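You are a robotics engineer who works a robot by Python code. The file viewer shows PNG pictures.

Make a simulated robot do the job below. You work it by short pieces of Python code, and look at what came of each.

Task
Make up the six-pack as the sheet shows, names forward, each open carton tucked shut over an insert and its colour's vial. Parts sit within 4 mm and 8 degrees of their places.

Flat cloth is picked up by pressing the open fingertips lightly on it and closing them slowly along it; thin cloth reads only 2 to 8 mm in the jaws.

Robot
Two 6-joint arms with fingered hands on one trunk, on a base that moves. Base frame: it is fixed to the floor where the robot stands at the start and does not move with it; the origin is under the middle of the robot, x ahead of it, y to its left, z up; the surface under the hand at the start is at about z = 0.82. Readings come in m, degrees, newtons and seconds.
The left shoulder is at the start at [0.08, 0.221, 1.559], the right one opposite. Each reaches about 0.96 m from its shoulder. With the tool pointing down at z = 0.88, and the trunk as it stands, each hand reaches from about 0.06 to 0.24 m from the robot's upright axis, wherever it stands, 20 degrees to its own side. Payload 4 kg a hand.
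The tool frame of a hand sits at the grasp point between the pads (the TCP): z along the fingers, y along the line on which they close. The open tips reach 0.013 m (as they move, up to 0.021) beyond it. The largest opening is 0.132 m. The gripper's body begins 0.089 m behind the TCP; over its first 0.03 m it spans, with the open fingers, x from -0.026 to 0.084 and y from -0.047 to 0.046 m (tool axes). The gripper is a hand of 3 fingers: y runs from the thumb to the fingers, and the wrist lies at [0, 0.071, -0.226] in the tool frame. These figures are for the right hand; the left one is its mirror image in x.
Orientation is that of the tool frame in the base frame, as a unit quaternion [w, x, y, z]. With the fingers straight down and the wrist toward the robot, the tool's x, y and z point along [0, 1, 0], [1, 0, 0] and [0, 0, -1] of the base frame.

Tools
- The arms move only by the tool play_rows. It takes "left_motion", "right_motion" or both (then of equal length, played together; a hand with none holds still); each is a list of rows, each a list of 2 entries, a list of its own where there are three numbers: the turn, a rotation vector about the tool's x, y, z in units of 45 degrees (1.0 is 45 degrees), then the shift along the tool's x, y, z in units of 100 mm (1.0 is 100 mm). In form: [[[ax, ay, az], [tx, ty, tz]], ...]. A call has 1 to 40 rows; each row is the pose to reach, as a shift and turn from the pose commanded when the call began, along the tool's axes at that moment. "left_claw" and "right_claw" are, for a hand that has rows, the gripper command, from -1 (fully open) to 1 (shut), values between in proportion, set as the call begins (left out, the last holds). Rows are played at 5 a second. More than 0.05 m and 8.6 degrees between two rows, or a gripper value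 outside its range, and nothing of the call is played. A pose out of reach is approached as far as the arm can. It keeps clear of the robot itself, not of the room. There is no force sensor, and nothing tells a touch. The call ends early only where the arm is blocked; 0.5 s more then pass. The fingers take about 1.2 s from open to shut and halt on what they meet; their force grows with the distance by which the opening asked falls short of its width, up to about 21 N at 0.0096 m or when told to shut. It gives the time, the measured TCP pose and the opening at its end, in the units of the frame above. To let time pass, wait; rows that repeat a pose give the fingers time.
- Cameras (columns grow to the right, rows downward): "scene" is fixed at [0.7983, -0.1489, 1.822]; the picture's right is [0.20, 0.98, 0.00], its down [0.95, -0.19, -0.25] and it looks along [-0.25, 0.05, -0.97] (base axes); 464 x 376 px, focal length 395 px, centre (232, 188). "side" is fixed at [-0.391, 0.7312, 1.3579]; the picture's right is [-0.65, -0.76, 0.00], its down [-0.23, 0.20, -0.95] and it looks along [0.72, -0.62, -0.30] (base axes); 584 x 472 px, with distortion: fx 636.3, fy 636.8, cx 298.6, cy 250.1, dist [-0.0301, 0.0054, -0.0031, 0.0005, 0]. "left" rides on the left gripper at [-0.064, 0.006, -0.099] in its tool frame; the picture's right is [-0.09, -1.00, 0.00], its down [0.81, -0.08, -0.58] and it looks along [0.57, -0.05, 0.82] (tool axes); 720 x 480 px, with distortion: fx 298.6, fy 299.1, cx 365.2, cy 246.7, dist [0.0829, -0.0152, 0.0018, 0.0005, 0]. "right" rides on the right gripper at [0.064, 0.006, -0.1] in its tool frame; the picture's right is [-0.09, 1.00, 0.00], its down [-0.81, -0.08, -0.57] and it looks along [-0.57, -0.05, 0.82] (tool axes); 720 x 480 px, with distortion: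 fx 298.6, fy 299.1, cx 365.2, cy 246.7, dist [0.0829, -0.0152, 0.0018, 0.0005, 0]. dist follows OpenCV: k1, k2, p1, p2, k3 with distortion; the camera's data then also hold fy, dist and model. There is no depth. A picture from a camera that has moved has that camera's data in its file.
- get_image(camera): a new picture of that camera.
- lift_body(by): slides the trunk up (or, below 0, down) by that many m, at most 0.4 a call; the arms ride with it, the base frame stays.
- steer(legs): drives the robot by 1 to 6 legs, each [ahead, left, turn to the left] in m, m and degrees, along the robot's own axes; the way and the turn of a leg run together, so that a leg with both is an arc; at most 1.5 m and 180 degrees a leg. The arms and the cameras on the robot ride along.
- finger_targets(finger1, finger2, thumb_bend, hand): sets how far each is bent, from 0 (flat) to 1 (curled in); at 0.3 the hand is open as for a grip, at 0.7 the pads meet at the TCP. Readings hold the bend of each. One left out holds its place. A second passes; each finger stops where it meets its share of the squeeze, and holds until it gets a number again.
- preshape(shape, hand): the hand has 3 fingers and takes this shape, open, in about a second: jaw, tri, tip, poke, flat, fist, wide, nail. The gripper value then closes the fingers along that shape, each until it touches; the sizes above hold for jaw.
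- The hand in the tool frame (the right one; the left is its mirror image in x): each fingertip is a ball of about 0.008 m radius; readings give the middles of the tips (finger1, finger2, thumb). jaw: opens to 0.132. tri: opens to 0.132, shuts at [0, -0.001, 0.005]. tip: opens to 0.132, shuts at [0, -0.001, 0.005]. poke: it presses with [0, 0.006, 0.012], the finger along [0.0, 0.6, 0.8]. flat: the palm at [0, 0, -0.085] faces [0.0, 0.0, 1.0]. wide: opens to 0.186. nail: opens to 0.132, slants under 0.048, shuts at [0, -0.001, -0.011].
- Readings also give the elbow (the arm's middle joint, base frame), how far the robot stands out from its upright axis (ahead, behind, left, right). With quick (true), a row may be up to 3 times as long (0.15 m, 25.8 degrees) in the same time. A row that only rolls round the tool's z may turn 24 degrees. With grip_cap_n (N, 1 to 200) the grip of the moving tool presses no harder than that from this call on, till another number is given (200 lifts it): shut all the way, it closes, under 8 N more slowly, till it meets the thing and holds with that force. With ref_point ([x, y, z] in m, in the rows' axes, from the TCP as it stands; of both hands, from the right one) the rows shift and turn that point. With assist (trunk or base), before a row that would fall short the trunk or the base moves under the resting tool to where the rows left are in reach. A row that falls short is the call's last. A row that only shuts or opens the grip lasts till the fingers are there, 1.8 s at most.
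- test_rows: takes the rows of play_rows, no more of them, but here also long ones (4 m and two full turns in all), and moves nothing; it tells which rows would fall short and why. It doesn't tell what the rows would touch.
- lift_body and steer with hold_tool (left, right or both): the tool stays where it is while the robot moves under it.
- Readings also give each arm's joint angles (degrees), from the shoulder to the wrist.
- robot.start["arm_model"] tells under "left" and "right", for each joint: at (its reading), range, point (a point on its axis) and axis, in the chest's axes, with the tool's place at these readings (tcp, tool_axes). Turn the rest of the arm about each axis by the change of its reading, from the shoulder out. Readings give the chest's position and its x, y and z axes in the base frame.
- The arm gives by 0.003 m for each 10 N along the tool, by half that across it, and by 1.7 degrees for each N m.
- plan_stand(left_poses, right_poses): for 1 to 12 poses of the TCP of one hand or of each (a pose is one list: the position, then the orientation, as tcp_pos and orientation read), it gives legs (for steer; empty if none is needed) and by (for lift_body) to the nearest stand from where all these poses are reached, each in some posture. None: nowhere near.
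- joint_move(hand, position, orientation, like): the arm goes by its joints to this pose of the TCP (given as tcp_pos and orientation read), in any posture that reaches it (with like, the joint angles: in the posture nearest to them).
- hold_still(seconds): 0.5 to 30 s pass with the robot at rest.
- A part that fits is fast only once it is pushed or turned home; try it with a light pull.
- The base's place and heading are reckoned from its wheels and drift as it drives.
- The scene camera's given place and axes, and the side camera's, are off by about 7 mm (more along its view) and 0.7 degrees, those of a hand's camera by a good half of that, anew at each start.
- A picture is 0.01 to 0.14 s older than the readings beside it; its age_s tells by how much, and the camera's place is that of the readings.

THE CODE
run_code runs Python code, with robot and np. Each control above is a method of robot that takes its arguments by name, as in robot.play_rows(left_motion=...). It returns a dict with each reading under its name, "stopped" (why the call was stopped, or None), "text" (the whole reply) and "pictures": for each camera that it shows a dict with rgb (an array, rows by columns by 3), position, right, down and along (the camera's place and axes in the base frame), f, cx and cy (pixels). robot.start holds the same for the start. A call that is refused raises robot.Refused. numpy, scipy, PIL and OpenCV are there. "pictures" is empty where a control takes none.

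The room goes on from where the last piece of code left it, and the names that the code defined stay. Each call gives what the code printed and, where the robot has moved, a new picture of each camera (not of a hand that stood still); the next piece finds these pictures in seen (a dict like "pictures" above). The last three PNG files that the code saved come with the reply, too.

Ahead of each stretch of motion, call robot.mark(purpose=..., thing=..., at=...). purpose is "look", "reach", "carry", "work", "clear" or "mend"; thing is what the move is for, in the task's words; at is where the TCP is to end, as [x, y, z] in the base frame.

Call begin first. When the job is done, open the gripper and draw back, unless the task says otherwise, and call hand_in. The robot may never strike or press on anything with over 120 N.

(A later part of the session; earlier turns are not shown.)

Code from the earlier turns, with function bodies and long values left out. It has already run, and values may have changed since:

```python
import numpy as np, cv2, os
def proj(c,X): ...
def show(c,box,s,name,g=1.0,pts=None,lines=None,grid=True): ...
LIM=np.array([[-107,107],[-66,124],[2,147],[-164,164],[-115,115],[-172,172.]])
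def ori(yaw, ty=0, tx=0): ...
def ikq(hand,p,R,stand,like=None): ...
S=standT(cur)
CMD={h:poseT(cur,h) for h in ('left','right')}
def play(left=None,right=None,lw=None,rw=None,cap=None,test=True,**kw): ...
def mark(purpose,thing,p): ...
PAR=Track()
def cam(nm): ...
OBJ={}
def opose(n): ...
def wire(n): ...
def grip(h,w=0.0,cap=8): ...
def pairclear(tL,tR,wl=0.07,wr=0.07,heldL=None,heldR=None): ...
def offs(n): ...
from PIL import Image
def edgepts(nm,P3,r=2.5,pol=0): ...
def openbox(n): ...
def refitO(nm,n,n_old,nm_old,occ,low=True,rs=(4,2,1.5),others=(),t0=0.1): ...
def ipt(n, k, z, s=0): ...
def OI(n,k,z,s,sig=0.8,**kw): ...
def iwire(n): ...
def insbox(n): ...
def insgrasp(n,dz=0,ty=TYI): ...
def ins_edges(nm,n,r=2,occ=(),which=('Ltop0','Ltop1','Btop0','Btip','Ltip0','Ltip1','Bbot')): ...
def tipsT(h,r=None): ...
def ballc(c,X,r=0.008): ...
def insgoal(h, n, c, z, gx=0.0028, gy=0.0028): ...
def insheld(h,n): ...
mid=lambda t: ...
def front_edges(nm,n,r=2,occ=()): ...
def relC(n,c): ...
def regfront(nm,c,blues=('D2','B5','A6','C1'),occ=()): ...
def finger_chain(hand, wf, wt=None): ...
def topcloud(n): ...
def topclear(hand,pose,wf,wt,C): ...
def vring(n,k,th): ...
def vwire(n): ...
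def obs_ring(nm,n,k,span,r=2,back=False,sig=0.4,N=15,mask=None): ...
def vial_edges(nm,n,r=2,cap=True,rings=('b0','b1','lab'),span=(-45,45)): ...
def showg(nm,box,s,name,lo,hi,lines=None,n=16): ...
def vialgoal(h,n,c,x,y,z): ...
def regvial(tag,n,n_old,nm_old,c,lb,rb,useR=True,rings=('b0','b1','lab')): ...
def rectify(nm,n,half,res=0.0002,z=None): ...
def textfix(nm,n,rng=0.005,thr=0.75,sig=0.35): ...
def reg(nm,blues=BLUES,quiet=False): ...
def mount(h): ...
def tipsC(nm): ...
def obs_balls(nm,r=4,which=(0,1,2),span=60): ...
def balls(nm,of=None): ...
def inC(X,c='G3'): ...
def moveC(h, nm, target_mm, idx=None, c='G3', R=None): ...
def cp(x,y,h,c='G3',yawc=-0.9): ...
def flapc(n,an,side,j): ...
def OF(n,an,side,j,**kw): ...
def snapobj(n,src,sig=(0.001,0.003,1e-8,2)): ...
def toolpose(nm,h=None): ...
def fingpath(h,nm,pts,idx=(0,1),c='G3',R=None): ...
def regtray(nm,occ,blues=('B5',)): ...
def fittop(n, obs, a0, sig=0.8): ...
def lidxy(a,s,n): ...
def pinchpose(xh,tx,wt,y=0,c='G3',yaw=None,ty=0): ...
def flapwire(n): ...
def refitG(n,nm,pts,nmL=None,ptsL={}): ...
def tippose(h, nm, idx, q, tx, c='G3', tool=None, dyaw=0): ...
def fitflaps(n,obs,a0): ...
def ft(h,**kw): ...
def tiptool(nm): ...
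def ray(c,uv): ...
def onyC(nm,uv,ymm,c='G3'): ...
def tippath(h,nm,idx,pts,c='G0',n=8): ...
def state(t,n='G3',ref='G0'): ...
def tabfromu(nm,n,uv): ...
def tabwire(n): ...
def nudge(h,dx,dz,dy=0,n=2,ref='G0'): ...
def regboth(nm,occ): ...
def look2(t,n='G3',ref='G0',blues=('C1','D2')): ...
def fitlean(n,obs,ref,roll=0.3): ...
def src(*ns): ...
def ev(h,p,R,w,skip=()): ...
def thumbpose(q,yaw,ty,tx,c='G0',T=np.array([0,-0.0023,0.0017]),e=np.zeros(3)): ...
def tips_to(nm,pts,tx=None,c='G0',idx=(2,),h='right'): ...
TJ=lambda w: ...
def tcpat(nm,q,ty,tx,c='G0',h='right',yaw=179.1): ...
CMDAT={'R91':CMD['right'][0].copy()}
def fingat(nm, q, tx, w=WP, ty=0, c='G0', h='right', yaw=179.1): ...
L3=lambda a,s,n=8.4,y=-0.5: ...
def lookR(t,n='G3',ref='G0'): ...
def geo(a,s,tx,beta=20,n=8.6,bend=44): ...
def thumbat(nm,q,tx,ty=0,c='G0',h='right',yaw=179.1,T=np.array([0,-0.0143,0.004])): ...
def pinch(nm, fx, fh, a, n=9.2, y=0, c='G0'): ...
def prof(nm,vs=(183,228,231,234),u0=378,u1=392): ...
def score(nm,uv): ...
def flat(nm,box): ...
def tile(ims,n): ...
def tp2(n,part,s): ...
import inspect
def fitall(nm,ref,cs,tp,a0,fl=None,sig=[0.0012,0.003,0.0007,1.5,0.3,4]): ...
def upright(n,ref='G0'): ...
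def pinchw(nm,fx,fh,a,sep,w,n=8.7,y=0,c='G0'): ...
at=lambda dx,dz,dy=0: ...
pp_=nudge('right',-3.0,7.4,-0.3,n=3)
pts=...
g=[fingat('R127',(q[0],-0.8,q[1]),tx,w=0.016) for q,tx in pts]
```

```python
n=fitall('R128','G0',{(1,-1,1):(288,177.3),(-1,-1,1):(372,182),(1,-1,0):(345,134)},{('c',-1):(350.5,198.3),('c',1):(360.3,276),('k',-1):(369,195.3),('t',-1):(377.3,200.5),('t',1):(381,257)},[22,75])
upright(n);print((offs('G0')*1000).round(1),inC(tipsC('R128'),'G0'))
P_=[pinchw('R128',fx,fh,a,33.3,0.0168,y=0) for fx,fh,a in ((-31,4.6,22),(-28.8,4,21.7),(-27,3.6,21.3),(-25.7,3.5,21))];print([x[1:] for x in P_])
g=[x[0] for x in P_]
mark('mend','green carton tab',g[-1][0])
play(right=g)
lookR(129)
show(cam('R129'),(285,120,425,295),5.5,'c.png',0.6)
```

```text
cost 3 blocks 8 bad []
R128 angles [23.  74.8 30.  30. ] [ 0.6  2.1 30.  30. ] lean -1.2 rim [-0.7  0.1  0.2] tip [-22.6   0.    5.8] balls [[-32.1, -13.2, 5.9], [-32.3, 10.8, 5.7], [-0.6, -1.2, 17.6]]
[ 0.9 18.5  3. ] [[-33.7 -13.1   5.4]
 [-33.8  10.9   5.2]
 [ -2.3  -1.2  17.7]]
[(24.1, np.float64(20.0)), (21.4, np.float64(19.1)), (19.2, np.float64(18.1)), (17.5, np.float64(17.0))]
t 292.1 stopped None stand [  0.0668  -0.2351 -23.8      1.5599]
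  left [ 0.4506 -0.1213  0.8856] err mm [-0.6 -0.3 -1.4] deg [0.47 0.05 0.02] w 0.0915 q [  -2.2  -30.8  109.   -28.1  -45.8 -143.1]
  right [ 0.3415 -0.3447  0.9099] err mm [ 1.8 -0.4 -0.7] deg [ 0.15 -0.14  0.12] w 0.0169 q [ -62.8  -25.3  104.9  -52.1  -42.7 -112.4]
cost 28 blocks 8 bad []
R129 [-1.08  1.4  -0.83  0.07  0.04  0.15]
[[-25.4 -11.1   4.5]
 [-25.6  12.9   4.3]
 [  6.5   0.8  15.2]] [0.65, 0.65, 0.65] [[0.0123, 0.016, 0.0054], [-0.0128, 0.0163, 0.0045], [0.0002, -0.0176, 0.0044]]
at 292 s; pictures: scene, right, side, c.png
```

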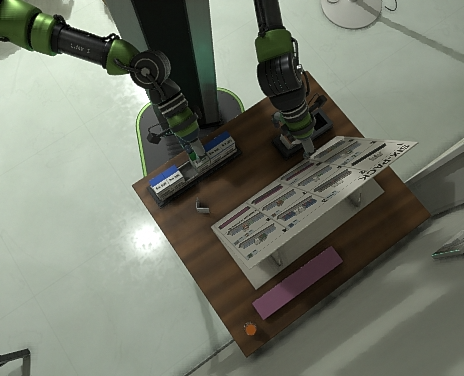

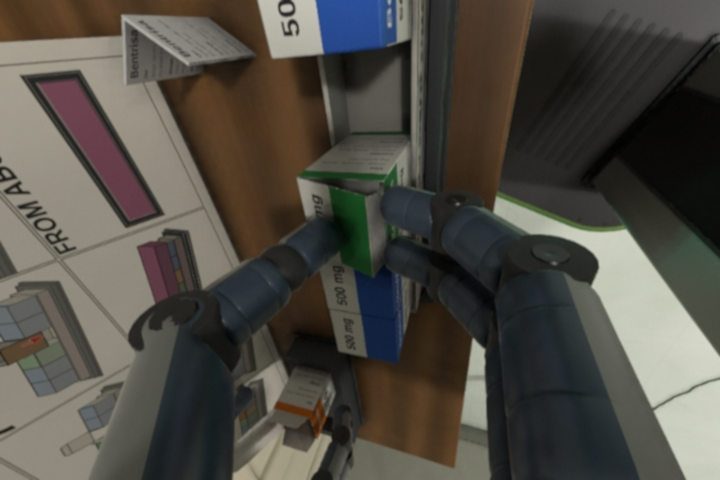

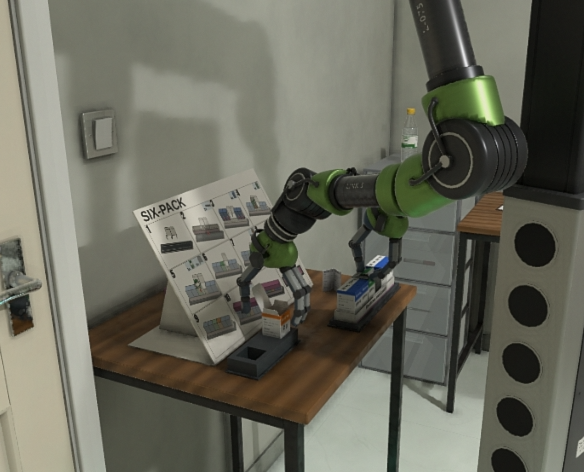

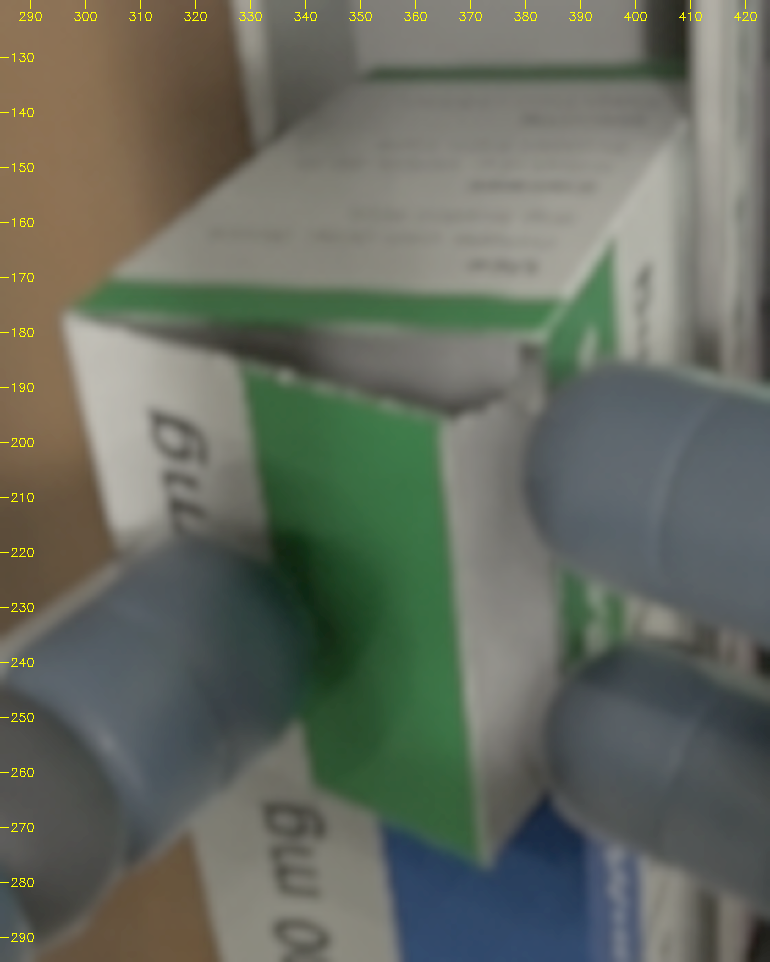

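```python
n=fitall('R129','G0',{(1,-1,1):(296,176.3),(-1,-1,1):(383.5,180),(1,-1,0):(351,132)},{('c',-1):(364.7,196),('c',1):(372.5,277.5)},[22,90])
im=cam('R129')['rgb'].astype(float)
print(im[228:231,378:394].mean((0,2)).round(0),(im[228:231,378:394,1]-im[228:231,378:394,0]).mean(0).round(0))
for b in (80,85,90,95,100):
    PAR['a_'+n][1]=b;q=proj(cam('R129'),[tp2(n,'t',-1)*(1-t)+tp2(n,'t',1)*t for t in np.linspace(0,1,9)]);print(b,np.interp(229,q[:,1],q[:,0]).round(1),inC((tp2(n,'t',1)+tp2(n,'t',-1))/2,n))
PAR['a_'+n][1]=88
Image.fromarray(tile([show(cam('R129'),(355,170,405,285),9,None,0.6),show(cam('R129'),(355,170,405,285),9,None,0.6,lines=wire(n)+tabwire(n)+balls('R129'))],2)).save('a.png')
```

```text
cost 0 blocks 5 bad []
R129 angles [21.9 90.  30.  30. ] [ 0.7 30.  30.  30. ] lean 1.0 rim [0.9 0.3 0.1] tip [-20.1  -0.    3.6] balls [[-26.4, -11.3, 3.9], [-26.6, 12.7, 3.7], [5.3, 0.6, 15.2]]
[84. 84. 84. 84. 84. 83. 78. 68. 58. 45. 36. 36. 38. 48. 65. 74.] [-2. -2. -1. -1. -1. -1.  1.  4. 11. 19. 25. 28. 28. 25. 21. 19.]
80 389.9 [-21.8   0.    4.5]
85 388.2 [-21.   0.   4.]
90 386.4 [-20.1  -0.    3.6]
95 384.5 [-19.2   0.    3.2]
100 382.4 [-18.2  -0.    3. ]
at 292 s; pictures: a.png
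```

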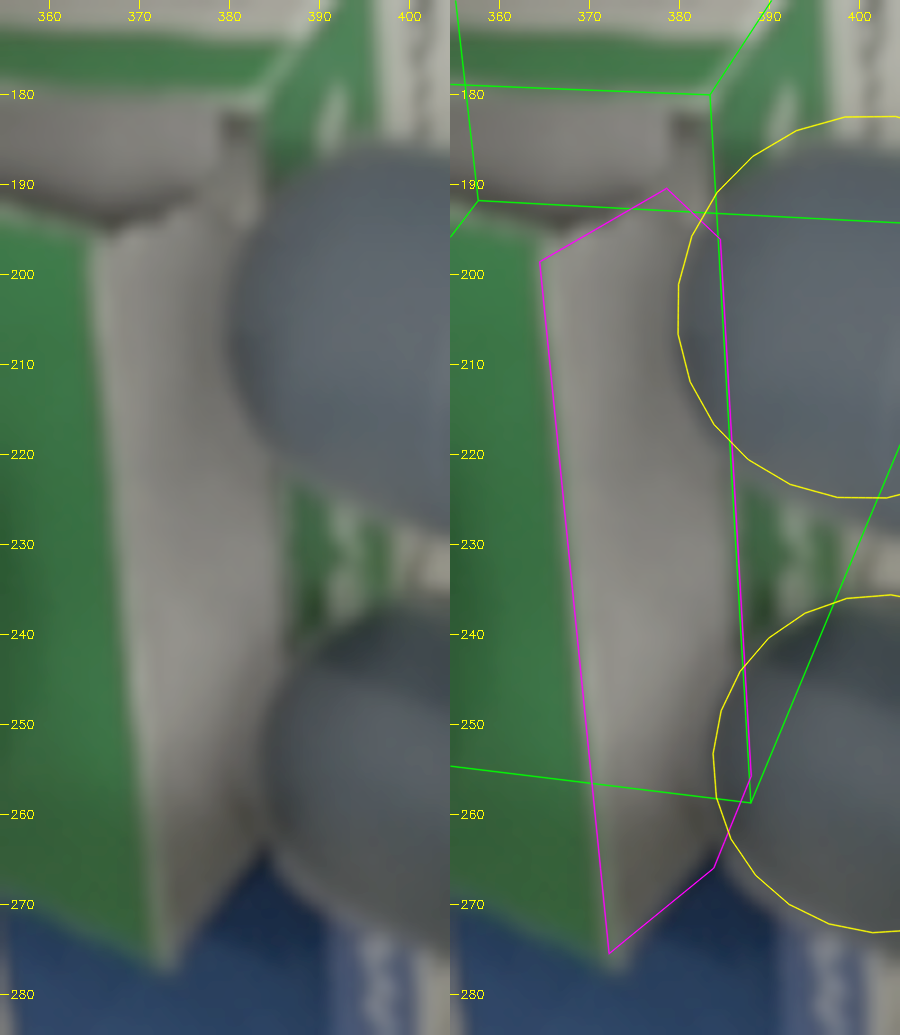

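```python
pp_=nudge('right',-1.0,-3.2,0,n=3)
mark('mend','green carton lid',pp_[-1][0])
play(right=pp_)
lookR(130)
show(cam('R130'),(285,120,425,295),5.5,'c.png',0.6)
Image.fromarray(tile([show(cam('R129'),(355,170,405,285),9,None,0.6),show(cam('R130'),(355,170,405,285),9,None,0.6)],2)).save('a.png')
```

```text
t 293.0 stopped None stand [  0.0668  -0.2351 -23.8      1.56  ]
  left [ 0.4504 -0.1213  0.8858] err mm [-0.8 -0.3 -1.2] deg [0.47 0.05 0.02] w 0.0915 q [  -2.2  -30.8  108.9  -28.1  -45.8 -143.1]
  right [ 0.3412 -0.3452  0.9079] err mm [ 2.5 -1.   0.5] deg [ 0.29 -0.33 -0.01] w 0.0175 q [ -62.9  -25.3  104.4  -52.7  -42.3 -111.5]
cost 35 blocks 8 bad []
R130 [-0.49  0.57 -0.63  0.    0.    0.14]
[[-26.6 -11.6   2. ]
 [-26.8  12.4   1.8]
 [  5.3   0.3  12.8]] [0.65, 0.65, 0.65] [[0.0123, 0.016, 0.0054], [-0.0128, 0.0163, 0.0045], [0.0002, -0.0176, 0.0044]]
at 293 s; pictures: scene, side, c.png, a.png
```

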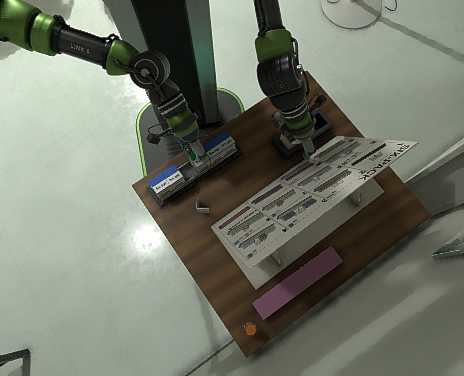

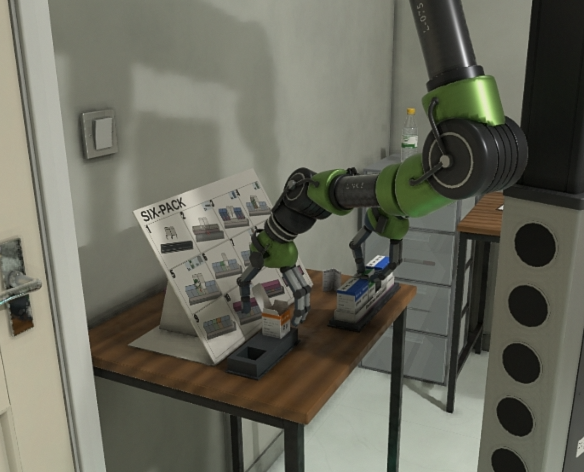

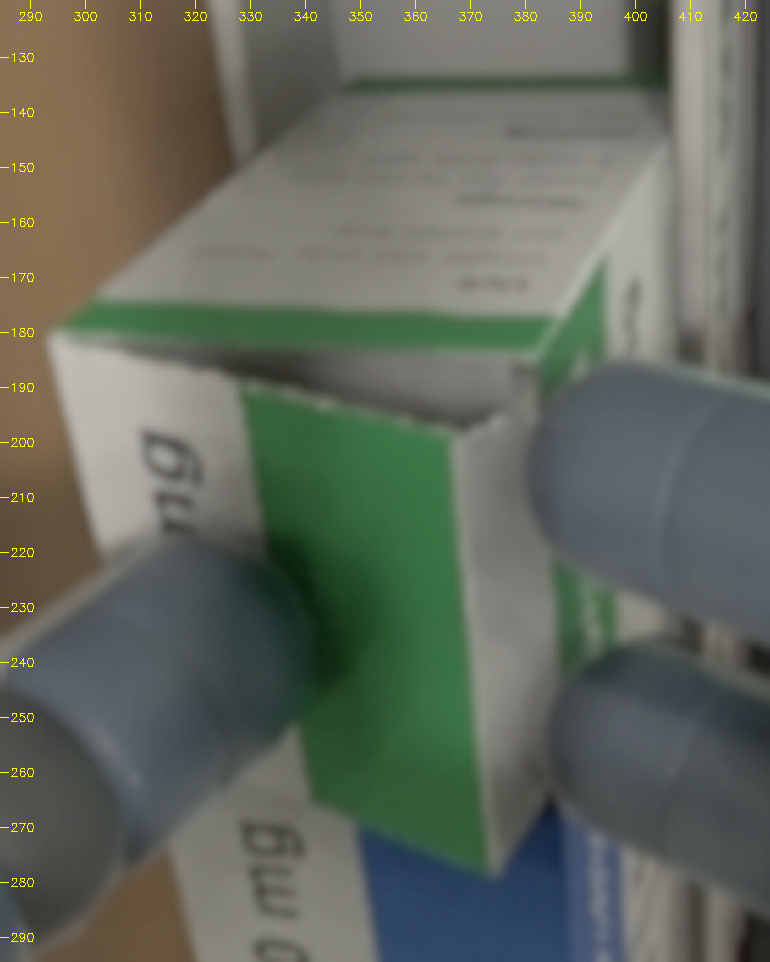

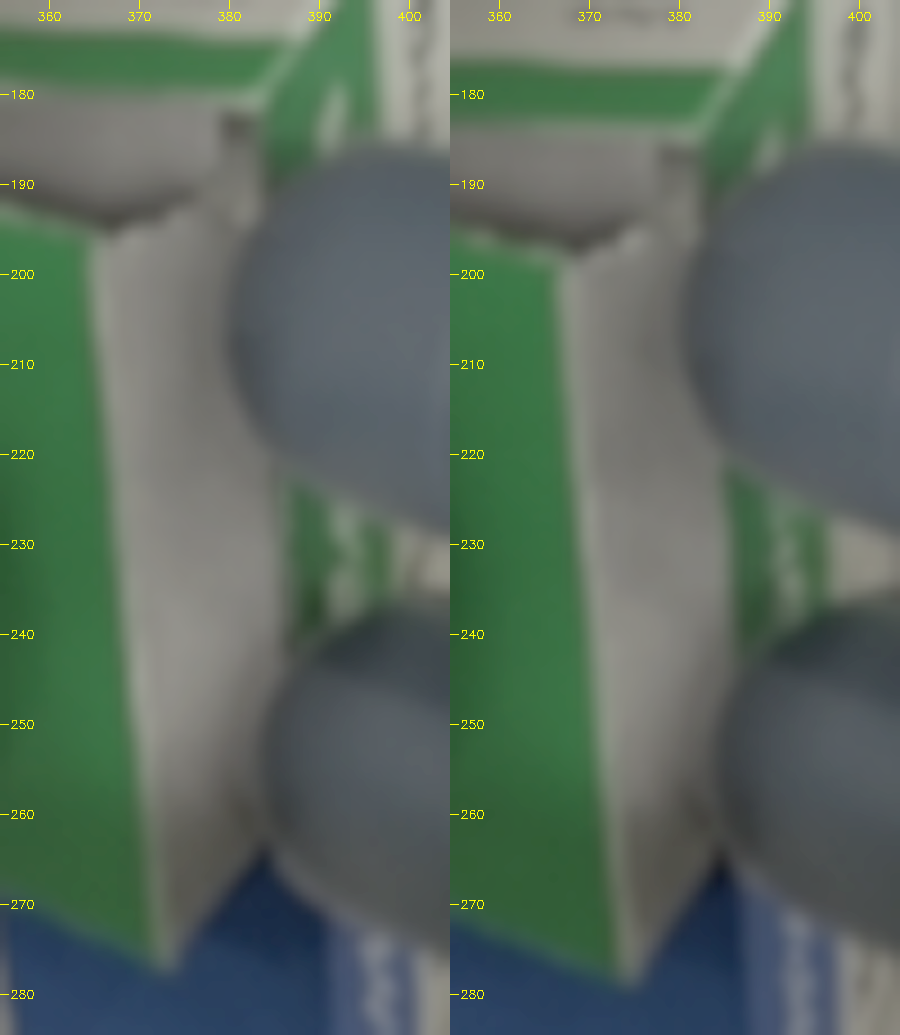

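```python
upright('fR129');PAR['o_G0'][0]-=0.0003;print((offs('G0')*1000).round(1),inC(tipsC('R130'),'G0'))
def onefing(nm,q,ty,tx,w,i,c='G0',yaw=179.1):
    p,Rc=opose(c);pt,Rt=toolpose(nm);R=ori(yaw,ty,tx)
    return (p+Rc@(np.array(q)/1000+[0,0,0.0668])-R@TJ(w)[i]-(pt-CMDAT[nm]),R)
for ty in (-18,18):
    g=onefing('R130',(2,7,2.3),ty,10,0.016,1);e=toolpose('R130')[0]-CMDAT['R130']
    print(ty,inC(g[0]+e+TJ(0.016)@g[1].T,'G0').tolist(),ikq('right',*g,S).round(0),pairclear([CMD['left']],[g],0.092,0.016))
print(LIM)
```

```text
[ 0.3 18.9  3. ] [[-26.1 -11.9   2. ]
 [-26.3  12.1   1.8]
 [  5.8  -0.1  12.8]]
-18 [[2.0, -15.8, -5.1], [2.0, 7.0, 2.3], [33.8, -6.5, 5.1]] [ -39.  -24.  104.   -2.  -27. -155.] [0.17]
18 [[2.0, -15.8, 9.7], [2.0, 7.0, 2.3], [33.8, -2.3, 12.5]] [ -66.  -14.   98.  -50.  -61. -129.] [0.083]
[[-107.  107.]
 [ -66.  124.]
 [   2.  147.]
 [-164.  164.]
 [-115.  115.]
 [-172.  172.]]
at 293 s; pictures: none, as the robot has not moved
```

```python
pts=[((-29.5,5),17),((-30.5,10),17),((-27,13.5),17),((-21,14),16),((-16.5,15.2),14),((-12,16.4),12.5),((-7,16.9),11)]
g=[fingat('R130',(q[0],0,q[1]),tx,w=0.0168) for q,tx in pts]
g+=[onefing('R130',q,ty,10,0.0168,1) for q,ty in (((-2.5,11,16),5),((0.5,9,14.5),10),((1.5,7.5,13),15),((2,7,11.5),18))]
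mark('mend','dust flaps of the green carton',g[-1][0])
play(right=g,cap=20)
lookR(131)
show(cam('R131'),(280,100,500,320),4.5,'c.png',0.6,lines=wire('G0')[1:2])
```

```text
t 295.5 stopped None stand [  0.0668  -0.2351 -23.8      1.5586]
  left [ 0.4509 -0.1211  0.8855] err mm [-0.3 -0.1 -1.5] deg [0.47 0.05 0.02] w 0.0915 q [  -2.2  -30.8  109.   -28.1  -45.9 -143.1]
  right [ 0.3697 -0.3477  0.9168] err mm [ 1.6 -1.  -1.8] deg [0.2  0.03 0.3 ] w 0.0152 q [ -65.6  -13.9   98.7  -49.2  -60.8 -130.5]
cost 12 blocks 9 bad []
R131 [-0.99 -0.02 -0.32  0.01  0.05  0.06]
[[  2.1 -15.9  17.7]
 [  2.5   7.   10.3]
 [ 35.2  -2.4  20.5]] [0.65, 0.65, 0.65] [[0.0117, 0.0162, 0.0061], [-0.0122, 0.0158, 0.0059], [0.0002, -0.0176, 0.0044]]
at 296 s; pictures: scene, right, side, c.png
```

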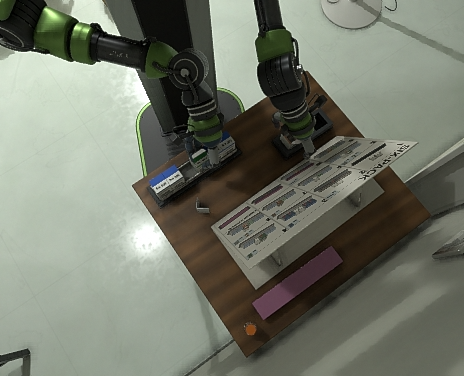

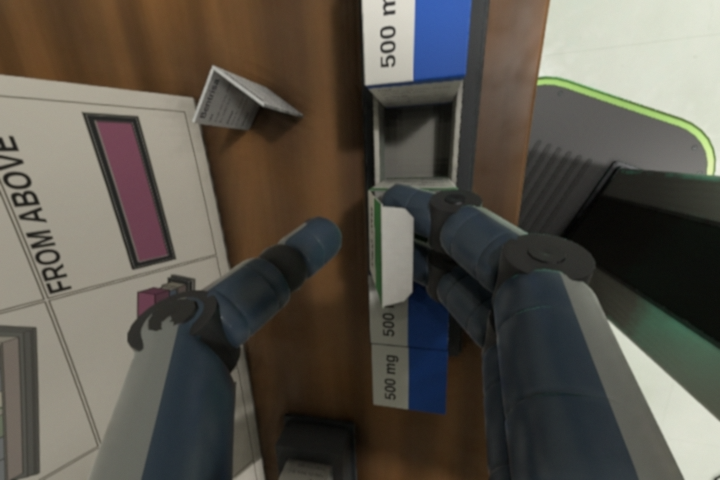

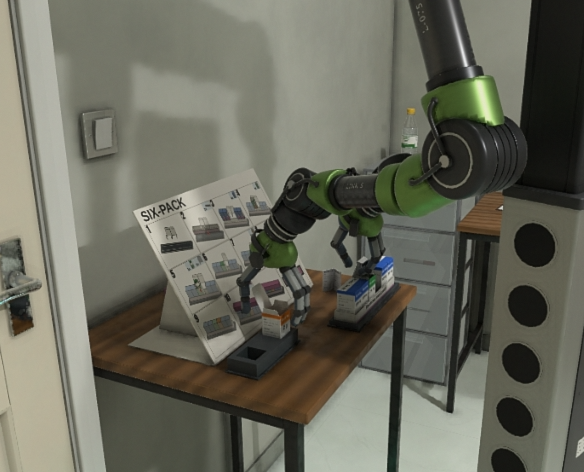

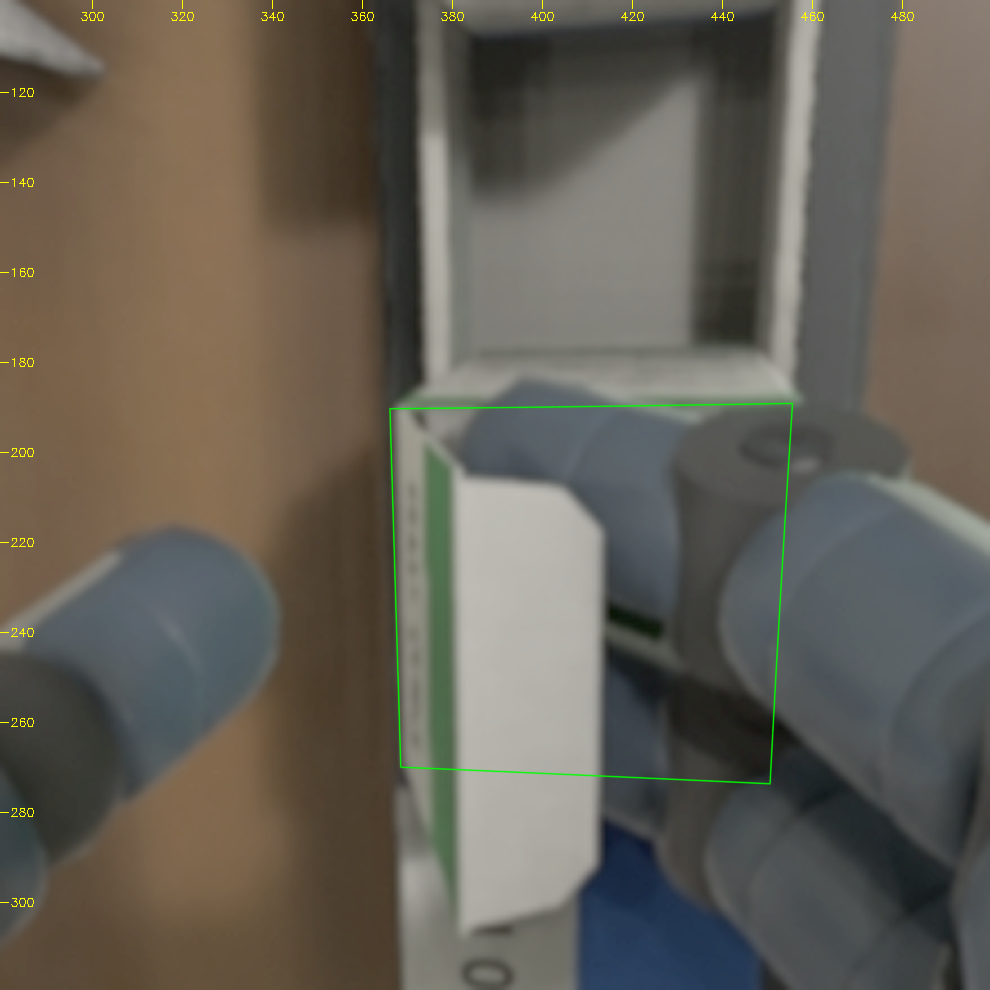

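```python
pp_=nudge('right',-1.2,-8.0,-0.3,n=4)
mark('mend','dust flaps of the green carton',pp_[-1][0])
play(right=pp_)
lookR(132)
show(cam('R132'),(340,160,480,320),6,'c.png',0.55,lines=wire('G0')[1:2])
```

```text
t 296.9 stopped None stand [  0.0668  -0.2351 -23.8      1.5599]
  left [ 0.4503 -0.1211  0.8857] err mm [-0.9 -0.2 -1.3] deg [0.47 0.05 0.02] w 0.0915 q [  -2.2  -30.8  108.9  -28.1  -45.8 -143.1]
  right [ 0.3676 -0.3475  0.9122] err mm [ 0.7 -0.6  1.6] deg [0.3  0.09 0.3 ] w 0.0163 q [ -65.6  -13.8   97.8  -49.5  -60.3 -129.8]
cost 14 blocks 9 bad []
R132 [-0.98  0.55  0.3   0.07  0.16  0.13]
[[  0.3 -15.9  13.4]
 [  3.    7.1   6.4]
 [ 33.4  -2.4  16.2]] [0.65, 0.67, 0.65] [[0.0117, 0.0162, 0.0061], [-0.0122, 0.0135, 0.004], [0.0002, -0.0176, 0.0044]]
at 297 s; pictures: scene, right, side, c.png
```

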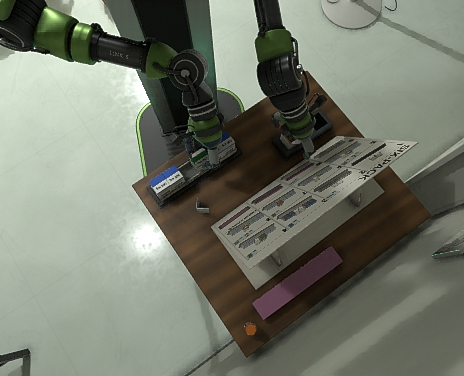

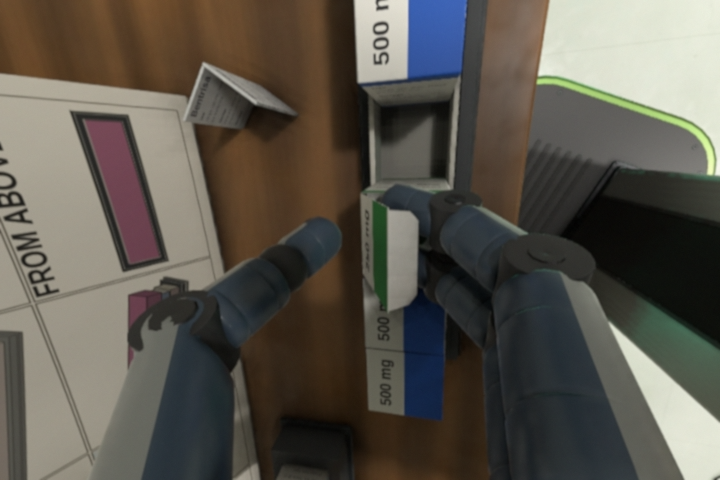

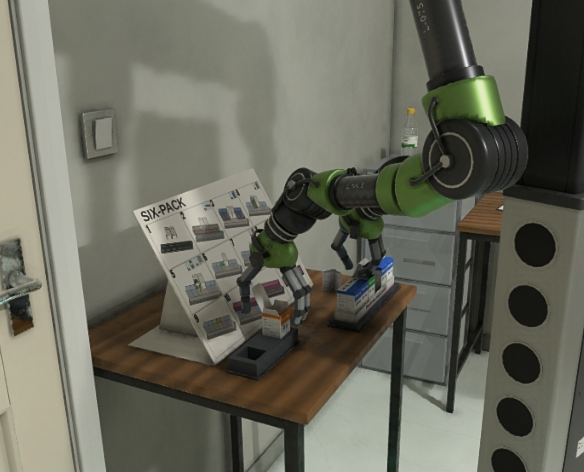

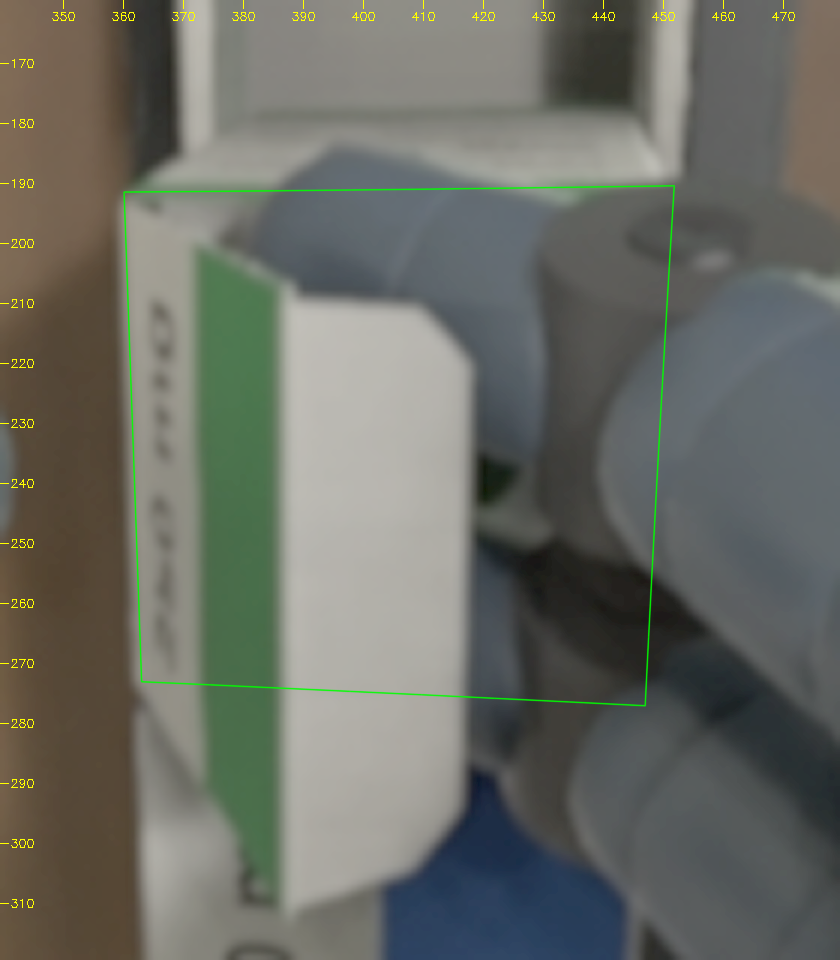

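```python
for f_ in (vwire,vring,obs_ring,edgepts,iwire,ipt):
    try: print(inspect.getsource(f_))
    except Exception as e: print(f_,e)
print(PAR['d_vial'],{k:PAR[k] for k in PAR if k in('o_VG','o_IG','d_ins','ins')},OBJ.get('IG'),PAR.get(OBJ.get('IG')))
print(inC(opose('VG')[0],'g57'),inC(opose('IG')[0],'g57'))
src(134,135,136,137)
```

```text
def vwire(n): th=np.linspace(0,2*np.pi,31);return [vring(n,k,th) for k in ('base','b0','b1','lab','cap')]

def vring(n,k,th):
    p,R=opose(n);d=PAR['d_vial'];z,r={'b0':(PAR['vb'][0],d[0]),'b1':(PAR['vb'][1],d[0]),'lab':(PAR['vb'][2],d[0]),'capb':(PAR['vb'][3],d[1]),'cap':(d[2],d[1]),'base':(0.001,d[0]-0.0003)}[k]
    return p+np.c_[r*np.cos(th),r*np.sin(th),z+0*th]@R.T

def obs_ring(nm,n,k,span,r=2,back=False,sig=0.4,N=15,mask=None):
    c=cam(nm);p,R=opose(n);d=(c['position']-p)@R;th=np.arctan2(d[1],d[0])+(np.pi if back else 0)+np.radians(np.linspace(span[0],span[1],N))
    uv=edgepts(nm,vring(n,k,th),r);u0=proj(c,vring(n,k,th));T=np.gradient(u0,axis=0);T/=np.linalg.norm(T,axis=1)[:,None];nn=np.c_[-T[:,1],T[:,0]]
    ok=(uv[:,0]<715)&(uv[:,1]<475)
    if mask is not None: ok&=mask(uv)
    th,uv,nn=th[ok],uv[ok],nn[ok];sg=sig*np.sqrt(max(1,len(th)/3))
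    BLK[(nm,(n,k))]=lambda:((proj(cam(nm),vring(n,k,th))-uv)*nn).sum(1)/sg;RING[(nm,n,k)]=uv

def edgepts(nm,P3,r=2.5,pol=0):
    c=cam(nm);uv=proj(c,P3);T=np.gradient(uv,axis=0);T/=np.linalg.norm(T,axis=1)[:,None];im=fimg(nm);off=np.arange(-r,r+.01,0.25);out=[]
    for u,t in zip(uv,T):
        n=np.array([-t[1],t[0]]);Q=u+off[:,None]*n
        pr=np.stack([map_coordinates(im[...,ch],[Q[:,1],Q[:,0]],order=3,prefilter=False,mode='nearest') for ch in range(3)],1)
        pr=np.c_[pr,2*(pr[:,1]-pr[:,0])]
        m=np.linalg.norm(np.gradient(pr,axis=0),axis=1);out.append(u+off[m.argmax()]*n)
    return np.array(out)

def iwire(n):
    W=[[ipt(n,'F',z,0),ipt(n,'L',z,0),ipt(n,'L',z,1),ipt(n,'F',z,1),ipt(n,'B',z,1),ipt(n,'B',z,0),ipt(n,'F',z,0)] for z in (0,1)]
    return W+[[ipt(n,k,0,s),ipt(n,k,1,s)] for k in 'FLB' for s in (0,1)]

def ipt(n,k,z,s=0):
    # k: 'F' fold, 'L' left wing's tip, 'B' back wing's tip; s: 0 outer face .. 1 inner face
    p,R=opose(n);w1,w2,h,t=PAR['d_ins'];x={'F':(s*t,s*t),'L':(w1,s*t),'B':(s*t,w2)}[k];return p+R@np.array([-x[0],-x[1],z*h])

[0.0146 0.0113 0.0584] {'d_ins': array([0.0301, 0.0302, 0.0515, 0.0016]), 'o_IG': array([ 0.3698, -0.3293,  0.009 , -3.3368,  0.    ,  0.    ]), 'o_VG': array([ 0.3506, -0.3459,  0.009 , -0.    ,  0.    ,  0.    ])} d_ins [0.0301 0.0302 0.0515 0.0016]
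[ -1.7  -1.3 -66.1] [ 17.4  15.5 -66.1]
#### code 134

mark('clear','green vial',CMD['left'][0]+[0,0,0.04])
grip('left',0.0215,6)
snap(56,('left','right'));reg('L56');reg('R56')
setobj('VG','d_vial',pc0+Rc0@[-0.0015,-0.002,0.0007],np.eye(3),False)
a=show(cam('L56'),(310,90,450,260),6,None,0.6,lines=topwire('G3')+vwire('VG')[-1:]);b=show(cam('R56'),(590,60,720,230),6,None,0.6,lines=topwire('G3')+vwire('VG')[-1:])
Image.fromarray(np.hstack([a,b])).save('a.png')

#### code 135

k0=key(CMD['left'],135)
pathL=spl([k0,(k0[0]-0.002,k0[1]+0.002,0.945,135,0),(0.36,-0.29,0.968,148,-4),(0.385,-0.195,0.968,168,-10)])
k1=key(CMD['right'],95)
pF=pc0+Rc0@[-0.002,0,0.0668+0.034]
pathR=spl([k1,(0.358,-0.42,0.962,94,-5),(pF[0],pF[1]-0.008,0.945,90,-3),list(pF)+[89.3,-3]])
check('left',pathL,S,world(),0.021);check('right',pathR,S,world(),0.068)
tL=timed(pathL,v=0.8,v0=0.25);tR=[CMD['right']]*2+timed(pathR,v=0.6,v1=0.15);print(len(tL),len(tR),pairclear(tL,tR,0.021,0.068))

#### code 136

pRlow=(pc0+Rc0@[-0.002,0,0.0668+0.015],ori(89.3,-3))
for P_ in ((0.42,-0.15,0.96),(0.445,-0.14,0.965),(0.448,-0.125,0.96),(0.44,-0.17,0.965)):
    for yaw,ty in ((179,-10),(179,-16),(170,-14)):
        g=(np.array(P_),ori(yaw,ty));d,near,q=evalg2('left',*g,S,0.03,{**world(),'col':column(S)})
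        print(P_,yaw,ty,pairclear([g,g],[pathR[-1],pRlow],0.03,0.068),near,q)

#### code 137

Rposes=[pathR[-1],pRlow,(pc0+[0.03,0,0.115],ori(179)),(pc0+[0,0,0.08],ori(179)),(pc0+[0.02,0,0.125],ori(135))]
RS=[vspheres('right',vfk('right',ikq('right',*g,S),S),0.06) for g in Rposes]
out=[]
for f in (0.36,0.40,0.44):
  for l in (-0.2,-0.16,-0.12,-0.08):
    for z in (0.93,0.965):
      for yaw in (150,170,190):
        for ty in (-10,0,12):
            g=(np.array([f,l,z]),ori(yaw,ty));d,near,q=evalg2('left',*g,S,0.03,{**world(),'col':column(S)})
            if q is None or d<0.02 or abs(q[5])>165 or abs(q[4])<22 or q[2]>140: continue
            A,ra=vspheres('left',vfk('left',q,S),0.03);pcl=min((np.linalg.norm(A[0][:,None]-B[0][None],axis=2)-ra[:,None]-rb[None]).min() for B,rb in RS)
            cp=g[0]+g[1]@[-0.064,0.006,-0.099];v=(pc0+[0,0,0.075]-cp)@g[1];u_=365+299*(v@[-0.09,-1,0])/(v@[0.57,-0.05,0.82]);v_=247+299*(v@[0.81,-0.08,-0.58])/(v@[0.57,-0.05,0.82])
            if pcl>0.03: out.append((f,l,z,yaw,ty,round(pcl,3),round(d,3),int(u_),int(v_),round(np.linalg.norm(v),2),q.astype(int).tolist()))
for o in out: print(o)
at 297 s; pictures: none, as the robot has not moved
```

```python
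def capring(cn,x,y,h,r=11.3):
    p,R=opose(cn);th=np.linspace(0,2*np.pi,37);return p+(np.c_[x+r*np.cos(th),y+r*np.sin(th),h+66.8+0*th]/1000)@R.T
ims=[]
for nm,cn in (('R57','g57'),('R58','g57'),('R61','g61'),('R62','g61'),('L56','g57'),('R56','g57')):
    C_=capring(cn,-1.7,-1.3,-7.7);u=proj(cam(nm),C_).mean(0)
    im=show(cam(nm),(u[0]-55,u[1]-55,u[0]+55,u[1]+55),5,None,0.6,lines=[(C_,(255,0,255))]+wire(cn)[1:2]);cv2.putText(im,nm,(450,530),0,0.8,(255,255,0),2);ims.append(im)
    print(nm,inC(cam(nm)['position'],cn))
Image.fromarray(tile(ims,3)).save('a.png')
```

```text
R57 [-70.7   7.  127.6]
R58 [-73.1   7.3 109.6]
R61 [ 64.3 -67.2 147. ]
R62 [ 39.3 -65.2 146.8]
L56 [ 36.   49.7 126.6]
R56 [ -55.5 -167.9  168. ]
at 297 s; pictures: a.png
```

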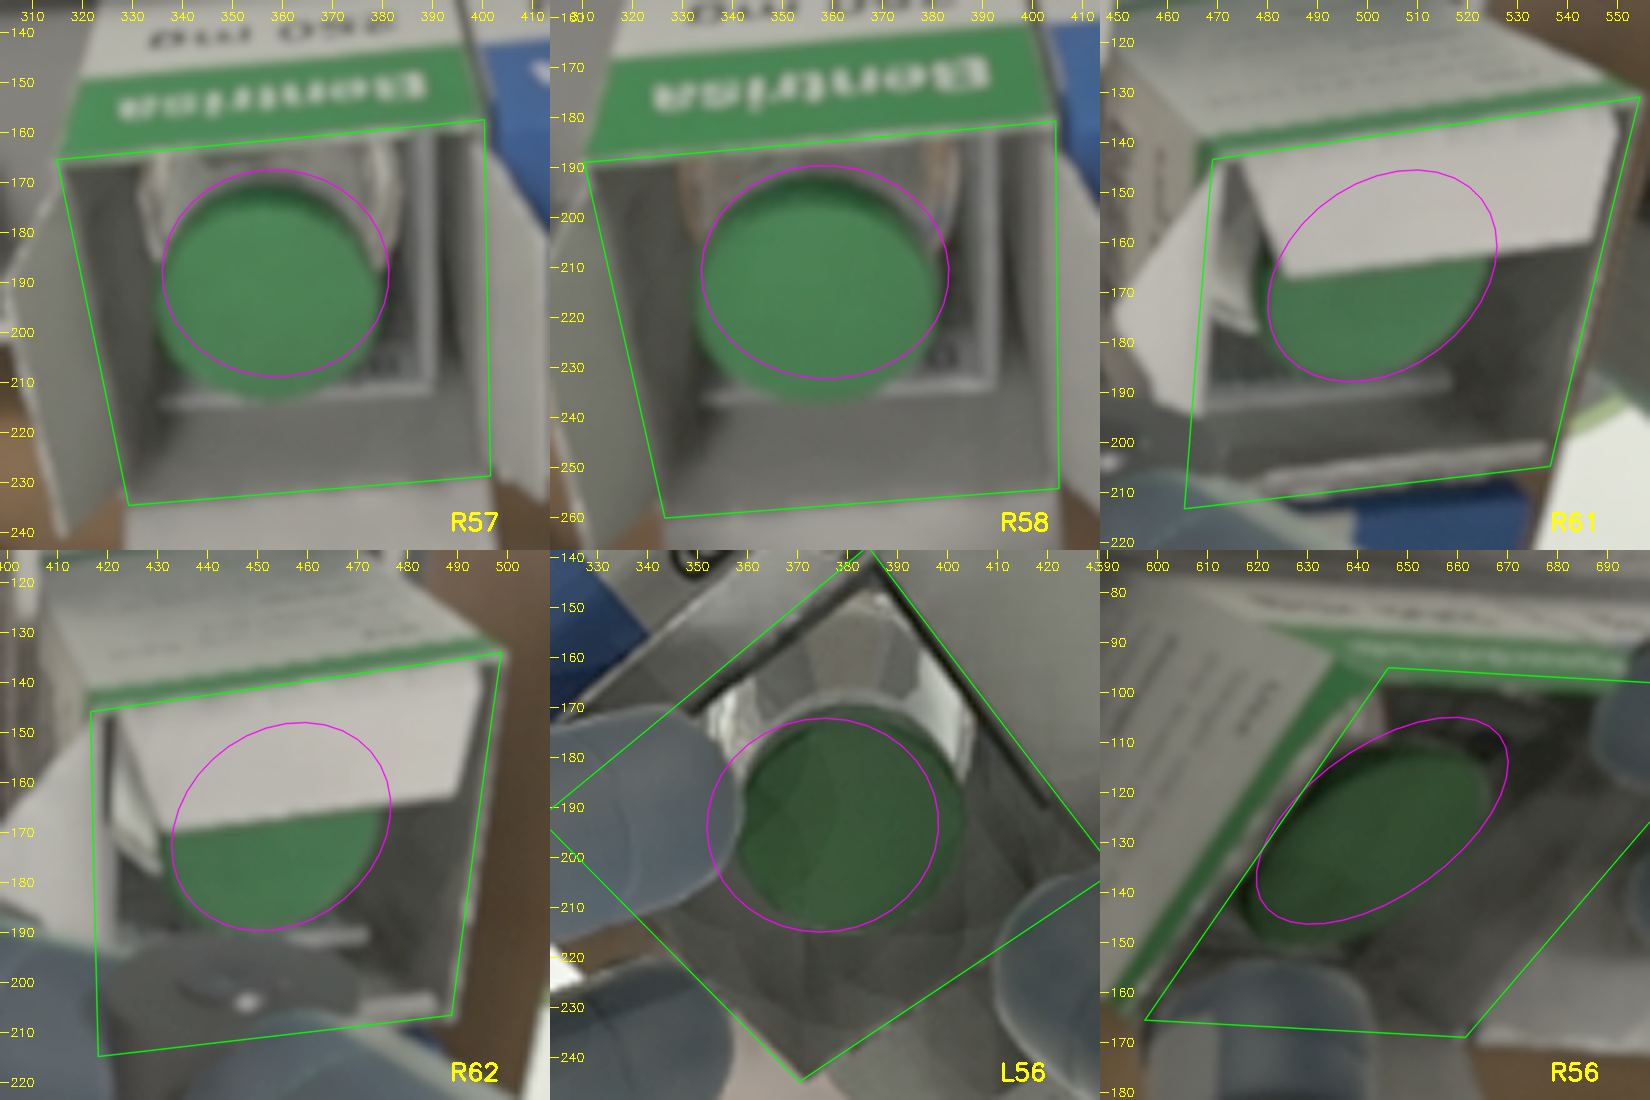

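```python
CMDAT['R131']
g=[onefing('R131',q,ty,10,0.0168,1) for q,ty in (((0,7.3,8.5),16),((-2.5,9,11.5),11),((-5,10.8,13.3),5))]
pts=[((-7.5,13.6),11),((-10.5,11.8),12),((-13.5,10.5),12),((-17,10.4),13),((-22,10.2),19),((-28,10),22),((-32.5,8.5),21),((-32.5,6.3),18.5)]
g+=[fingat('R131',(q[0],-0.3,q[1]),tx,w=0.0168) for q,tx in pts]
mark('mend','green carton lid',g[-1][0])
play(right=g,cap=8)
lookR(133)
show(cam('R133'),(280,115,420,300),5.5,'c.png',0.6)
```

```text
t 299.7 stopped None stand [  0.0668  -0.2351 -23.8      1.5576]
  left [ 0.4507 -0.1212  0.8856] err mm [-0.5 -0.2 -1.4] deg [0.47 0.05 0.02] w 0.0915 q [  -2.2  -30.8  109.   -28.1  -45.9 -143.1]
  right [ 0.3335 -0.346   0.9121] err mm [ 1.2 -1.6 -1.5] deg [ 0.05 -0.37  0.08] w 0.0159 q [ -65.3  -26.9  105.5  -56.4  -43.5 -107.5]
cost 34 blocks 7 bad []
R133 [-0.67  0.16 -1.04  0.05 -0.01  0.15]
[[-33.3 -12.8   6.3]
 [-33.   11.2   6.3]
 [ -1.5  -1.   18.1]] [0.65, 0.65, 0.65] [[0.0117, 0.0162, 0.0061], [-0.0125, 0.016, 0.005], [0.0002, -0.0176, 0.0044]]
at 300 s; pictures: scene, right, side, c.png
```

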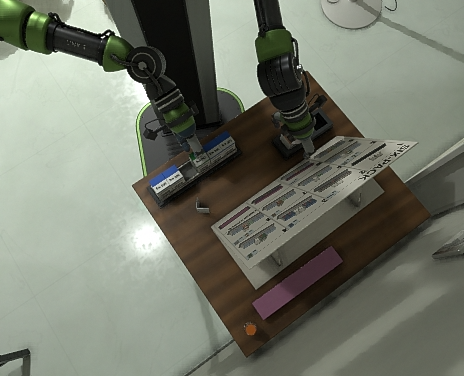

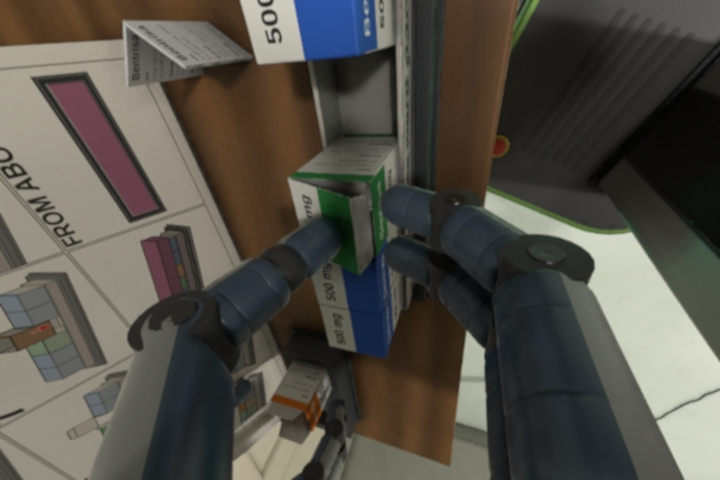

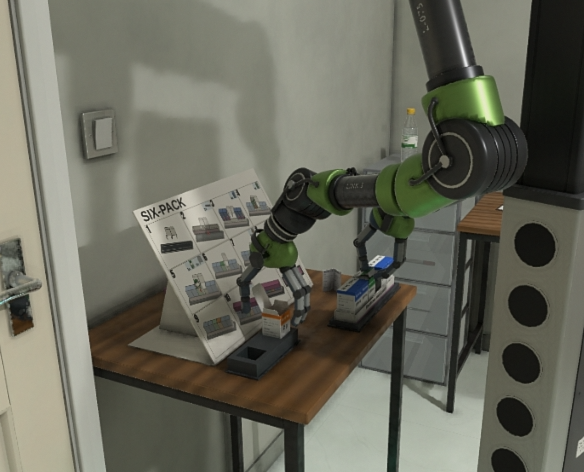

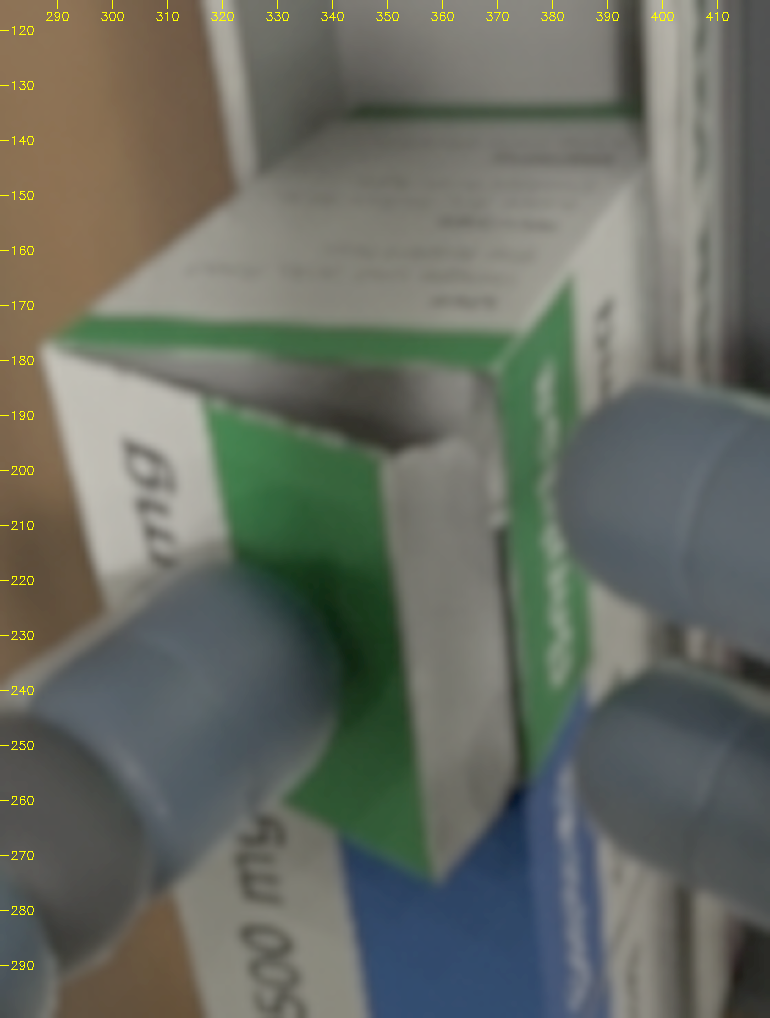

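```python
n=fitall('R133','G0',{(1,-1,1):(286.7,177),(-1,-1,1):(370.3,182),(1,-1,0):(343.5,134)},{('c',-1):(348.8,198),('c',1):(358.5,275.3)},[22,90])
def tabscan(nm,n,u0,u1,v=229):
    im=cam(nm)['rgb'].astype(float)
    print(list(range(u0,u1)));print(im[v-1:v+2,u0:u1].mean((0,2)).round(0),(im[v-1:v+2,u0:u1,1]-im[v-1:v+2,u0:u1,0]).mean(0).round(0))
    for b in (70,80,85,90,95,100,105):
        PAR['a_'+n][1]=b;q=proj(cam(nm),[tp2(n,'t',-1)*(1-t)+tp2(n,'t',1)*t for t in np.linspace(0,1,9)]);o=np.argsort(q[:,1]);print(b,np.interp(v,q[o,1],q[o,0]).round(1),inC((tp2(n,'t',1)+tp2(n,'t',-1))/2,n))
tabscan('R133',n,364,380)
```

```text
cost 2 blocks 5 bad []
R133 angles [23. 90. 30. 30.] [ 0.7 30.  30.  30. ] lean -0.3 rim [0.1 0.5 0.1] tip [-20.    0.    4.3] balls [[-33.2, -13.6, 6.4], [-33.1, 10.4, 6.4], [-1.5, -1.4, 18.0]]
[364, 365, 366, 367, 368, 369, 370, 371, 372, 373, 374, 375, 376, 377, 378, 379]
[74. 76. 78. 81. 83. 84. 77. 56. 33. 37. 50. 48. 44. 44. 46. 51.] [-1. -1. -1. -1. -1. -1.  0.  1.  4. 10. 18. 28. 34. 37. 37. 34.]
70 378.0 [-23.3   0.    6.5]
80 375.5 [-21.8  -0.    5.2]
85 373.9 [-20.9   0.    4.7]
90 372.3 [-20.    0.    4.3]
95 370.5 [-19.1   0.    4. ]
100 368.7 [-18.2  -0.    3.7]
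105 366.7 [-17.2   0.    3.5]
at 300 s; pictures: none, as the robot has not moved
```

```python
upright('fR133');print((offs('G0')*1000).round(1),inC(tipsC('R133'),'G0'))
P_=[pinchw('R133',fx,fh,a,33.5,0.0168,y=-0.8) for fx,fh,a in ((-31,5.4,22),(-28.5,4.9,21.5),(-26.7,4.5,21),(-25.3,4.4,20.5))];print([x[1:] for x in P_])
g=[x[0] for x in P_]
mark('mend','green carton tab',g[-1][0])
play(right=g)
lookR(134)
show(cam('R134'),(285,120,425,295),5.5,'c.png',0.6)
```

```text
[ 0.7 19.4  3. ] [[-33.7 -13.3   6.3]
 [-33.4  10.6   6.3]
 [ -2.   -1.5  18.1]]
[(23.4, np.float64(17.9)), (20.3, np.float64(16.4)), (18.0, np.float64(15.5)), (16.2, np.float64(14.3))]
t 300.8 stopped None stand [  0.0668  -0.2351 -23.8      1.5576]
  left [ 0.4504 -0.1213  0.8857] err mm [-0.8 -0.3 -1.3] deg [0.47 0.05 0.02] w 0.0915 q [  -2.2  -30.8  109.   -28.1  -45.8 -143.1]
  right [ 0.3428 -0.3445  0.9105] err mm [ 1.2 -0.6 -0.3] deg [-0.19 -0.04  0.08] w 0.017 q [ -60.9  -24.2  105.2  -46.4  -43.5 -118.6]
cost 36 blocks 8 bad []
R134 [ 0.18 -0.61 -0.83  0.11 -0.04  0.16]
[[-23.8 -12.6   4.9]
 [-23.5  11.4   4.8]
 [  8.7  -0.7  14.2]] [0.65, 0.65, 0.65] [[0.0124, 0.0162, 0.005], [-0.0125, 0.016, 0.005], [0.0002, -0.0176, 0.0044]]
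at 301 s; pictures: scene, right, side, c.png
```

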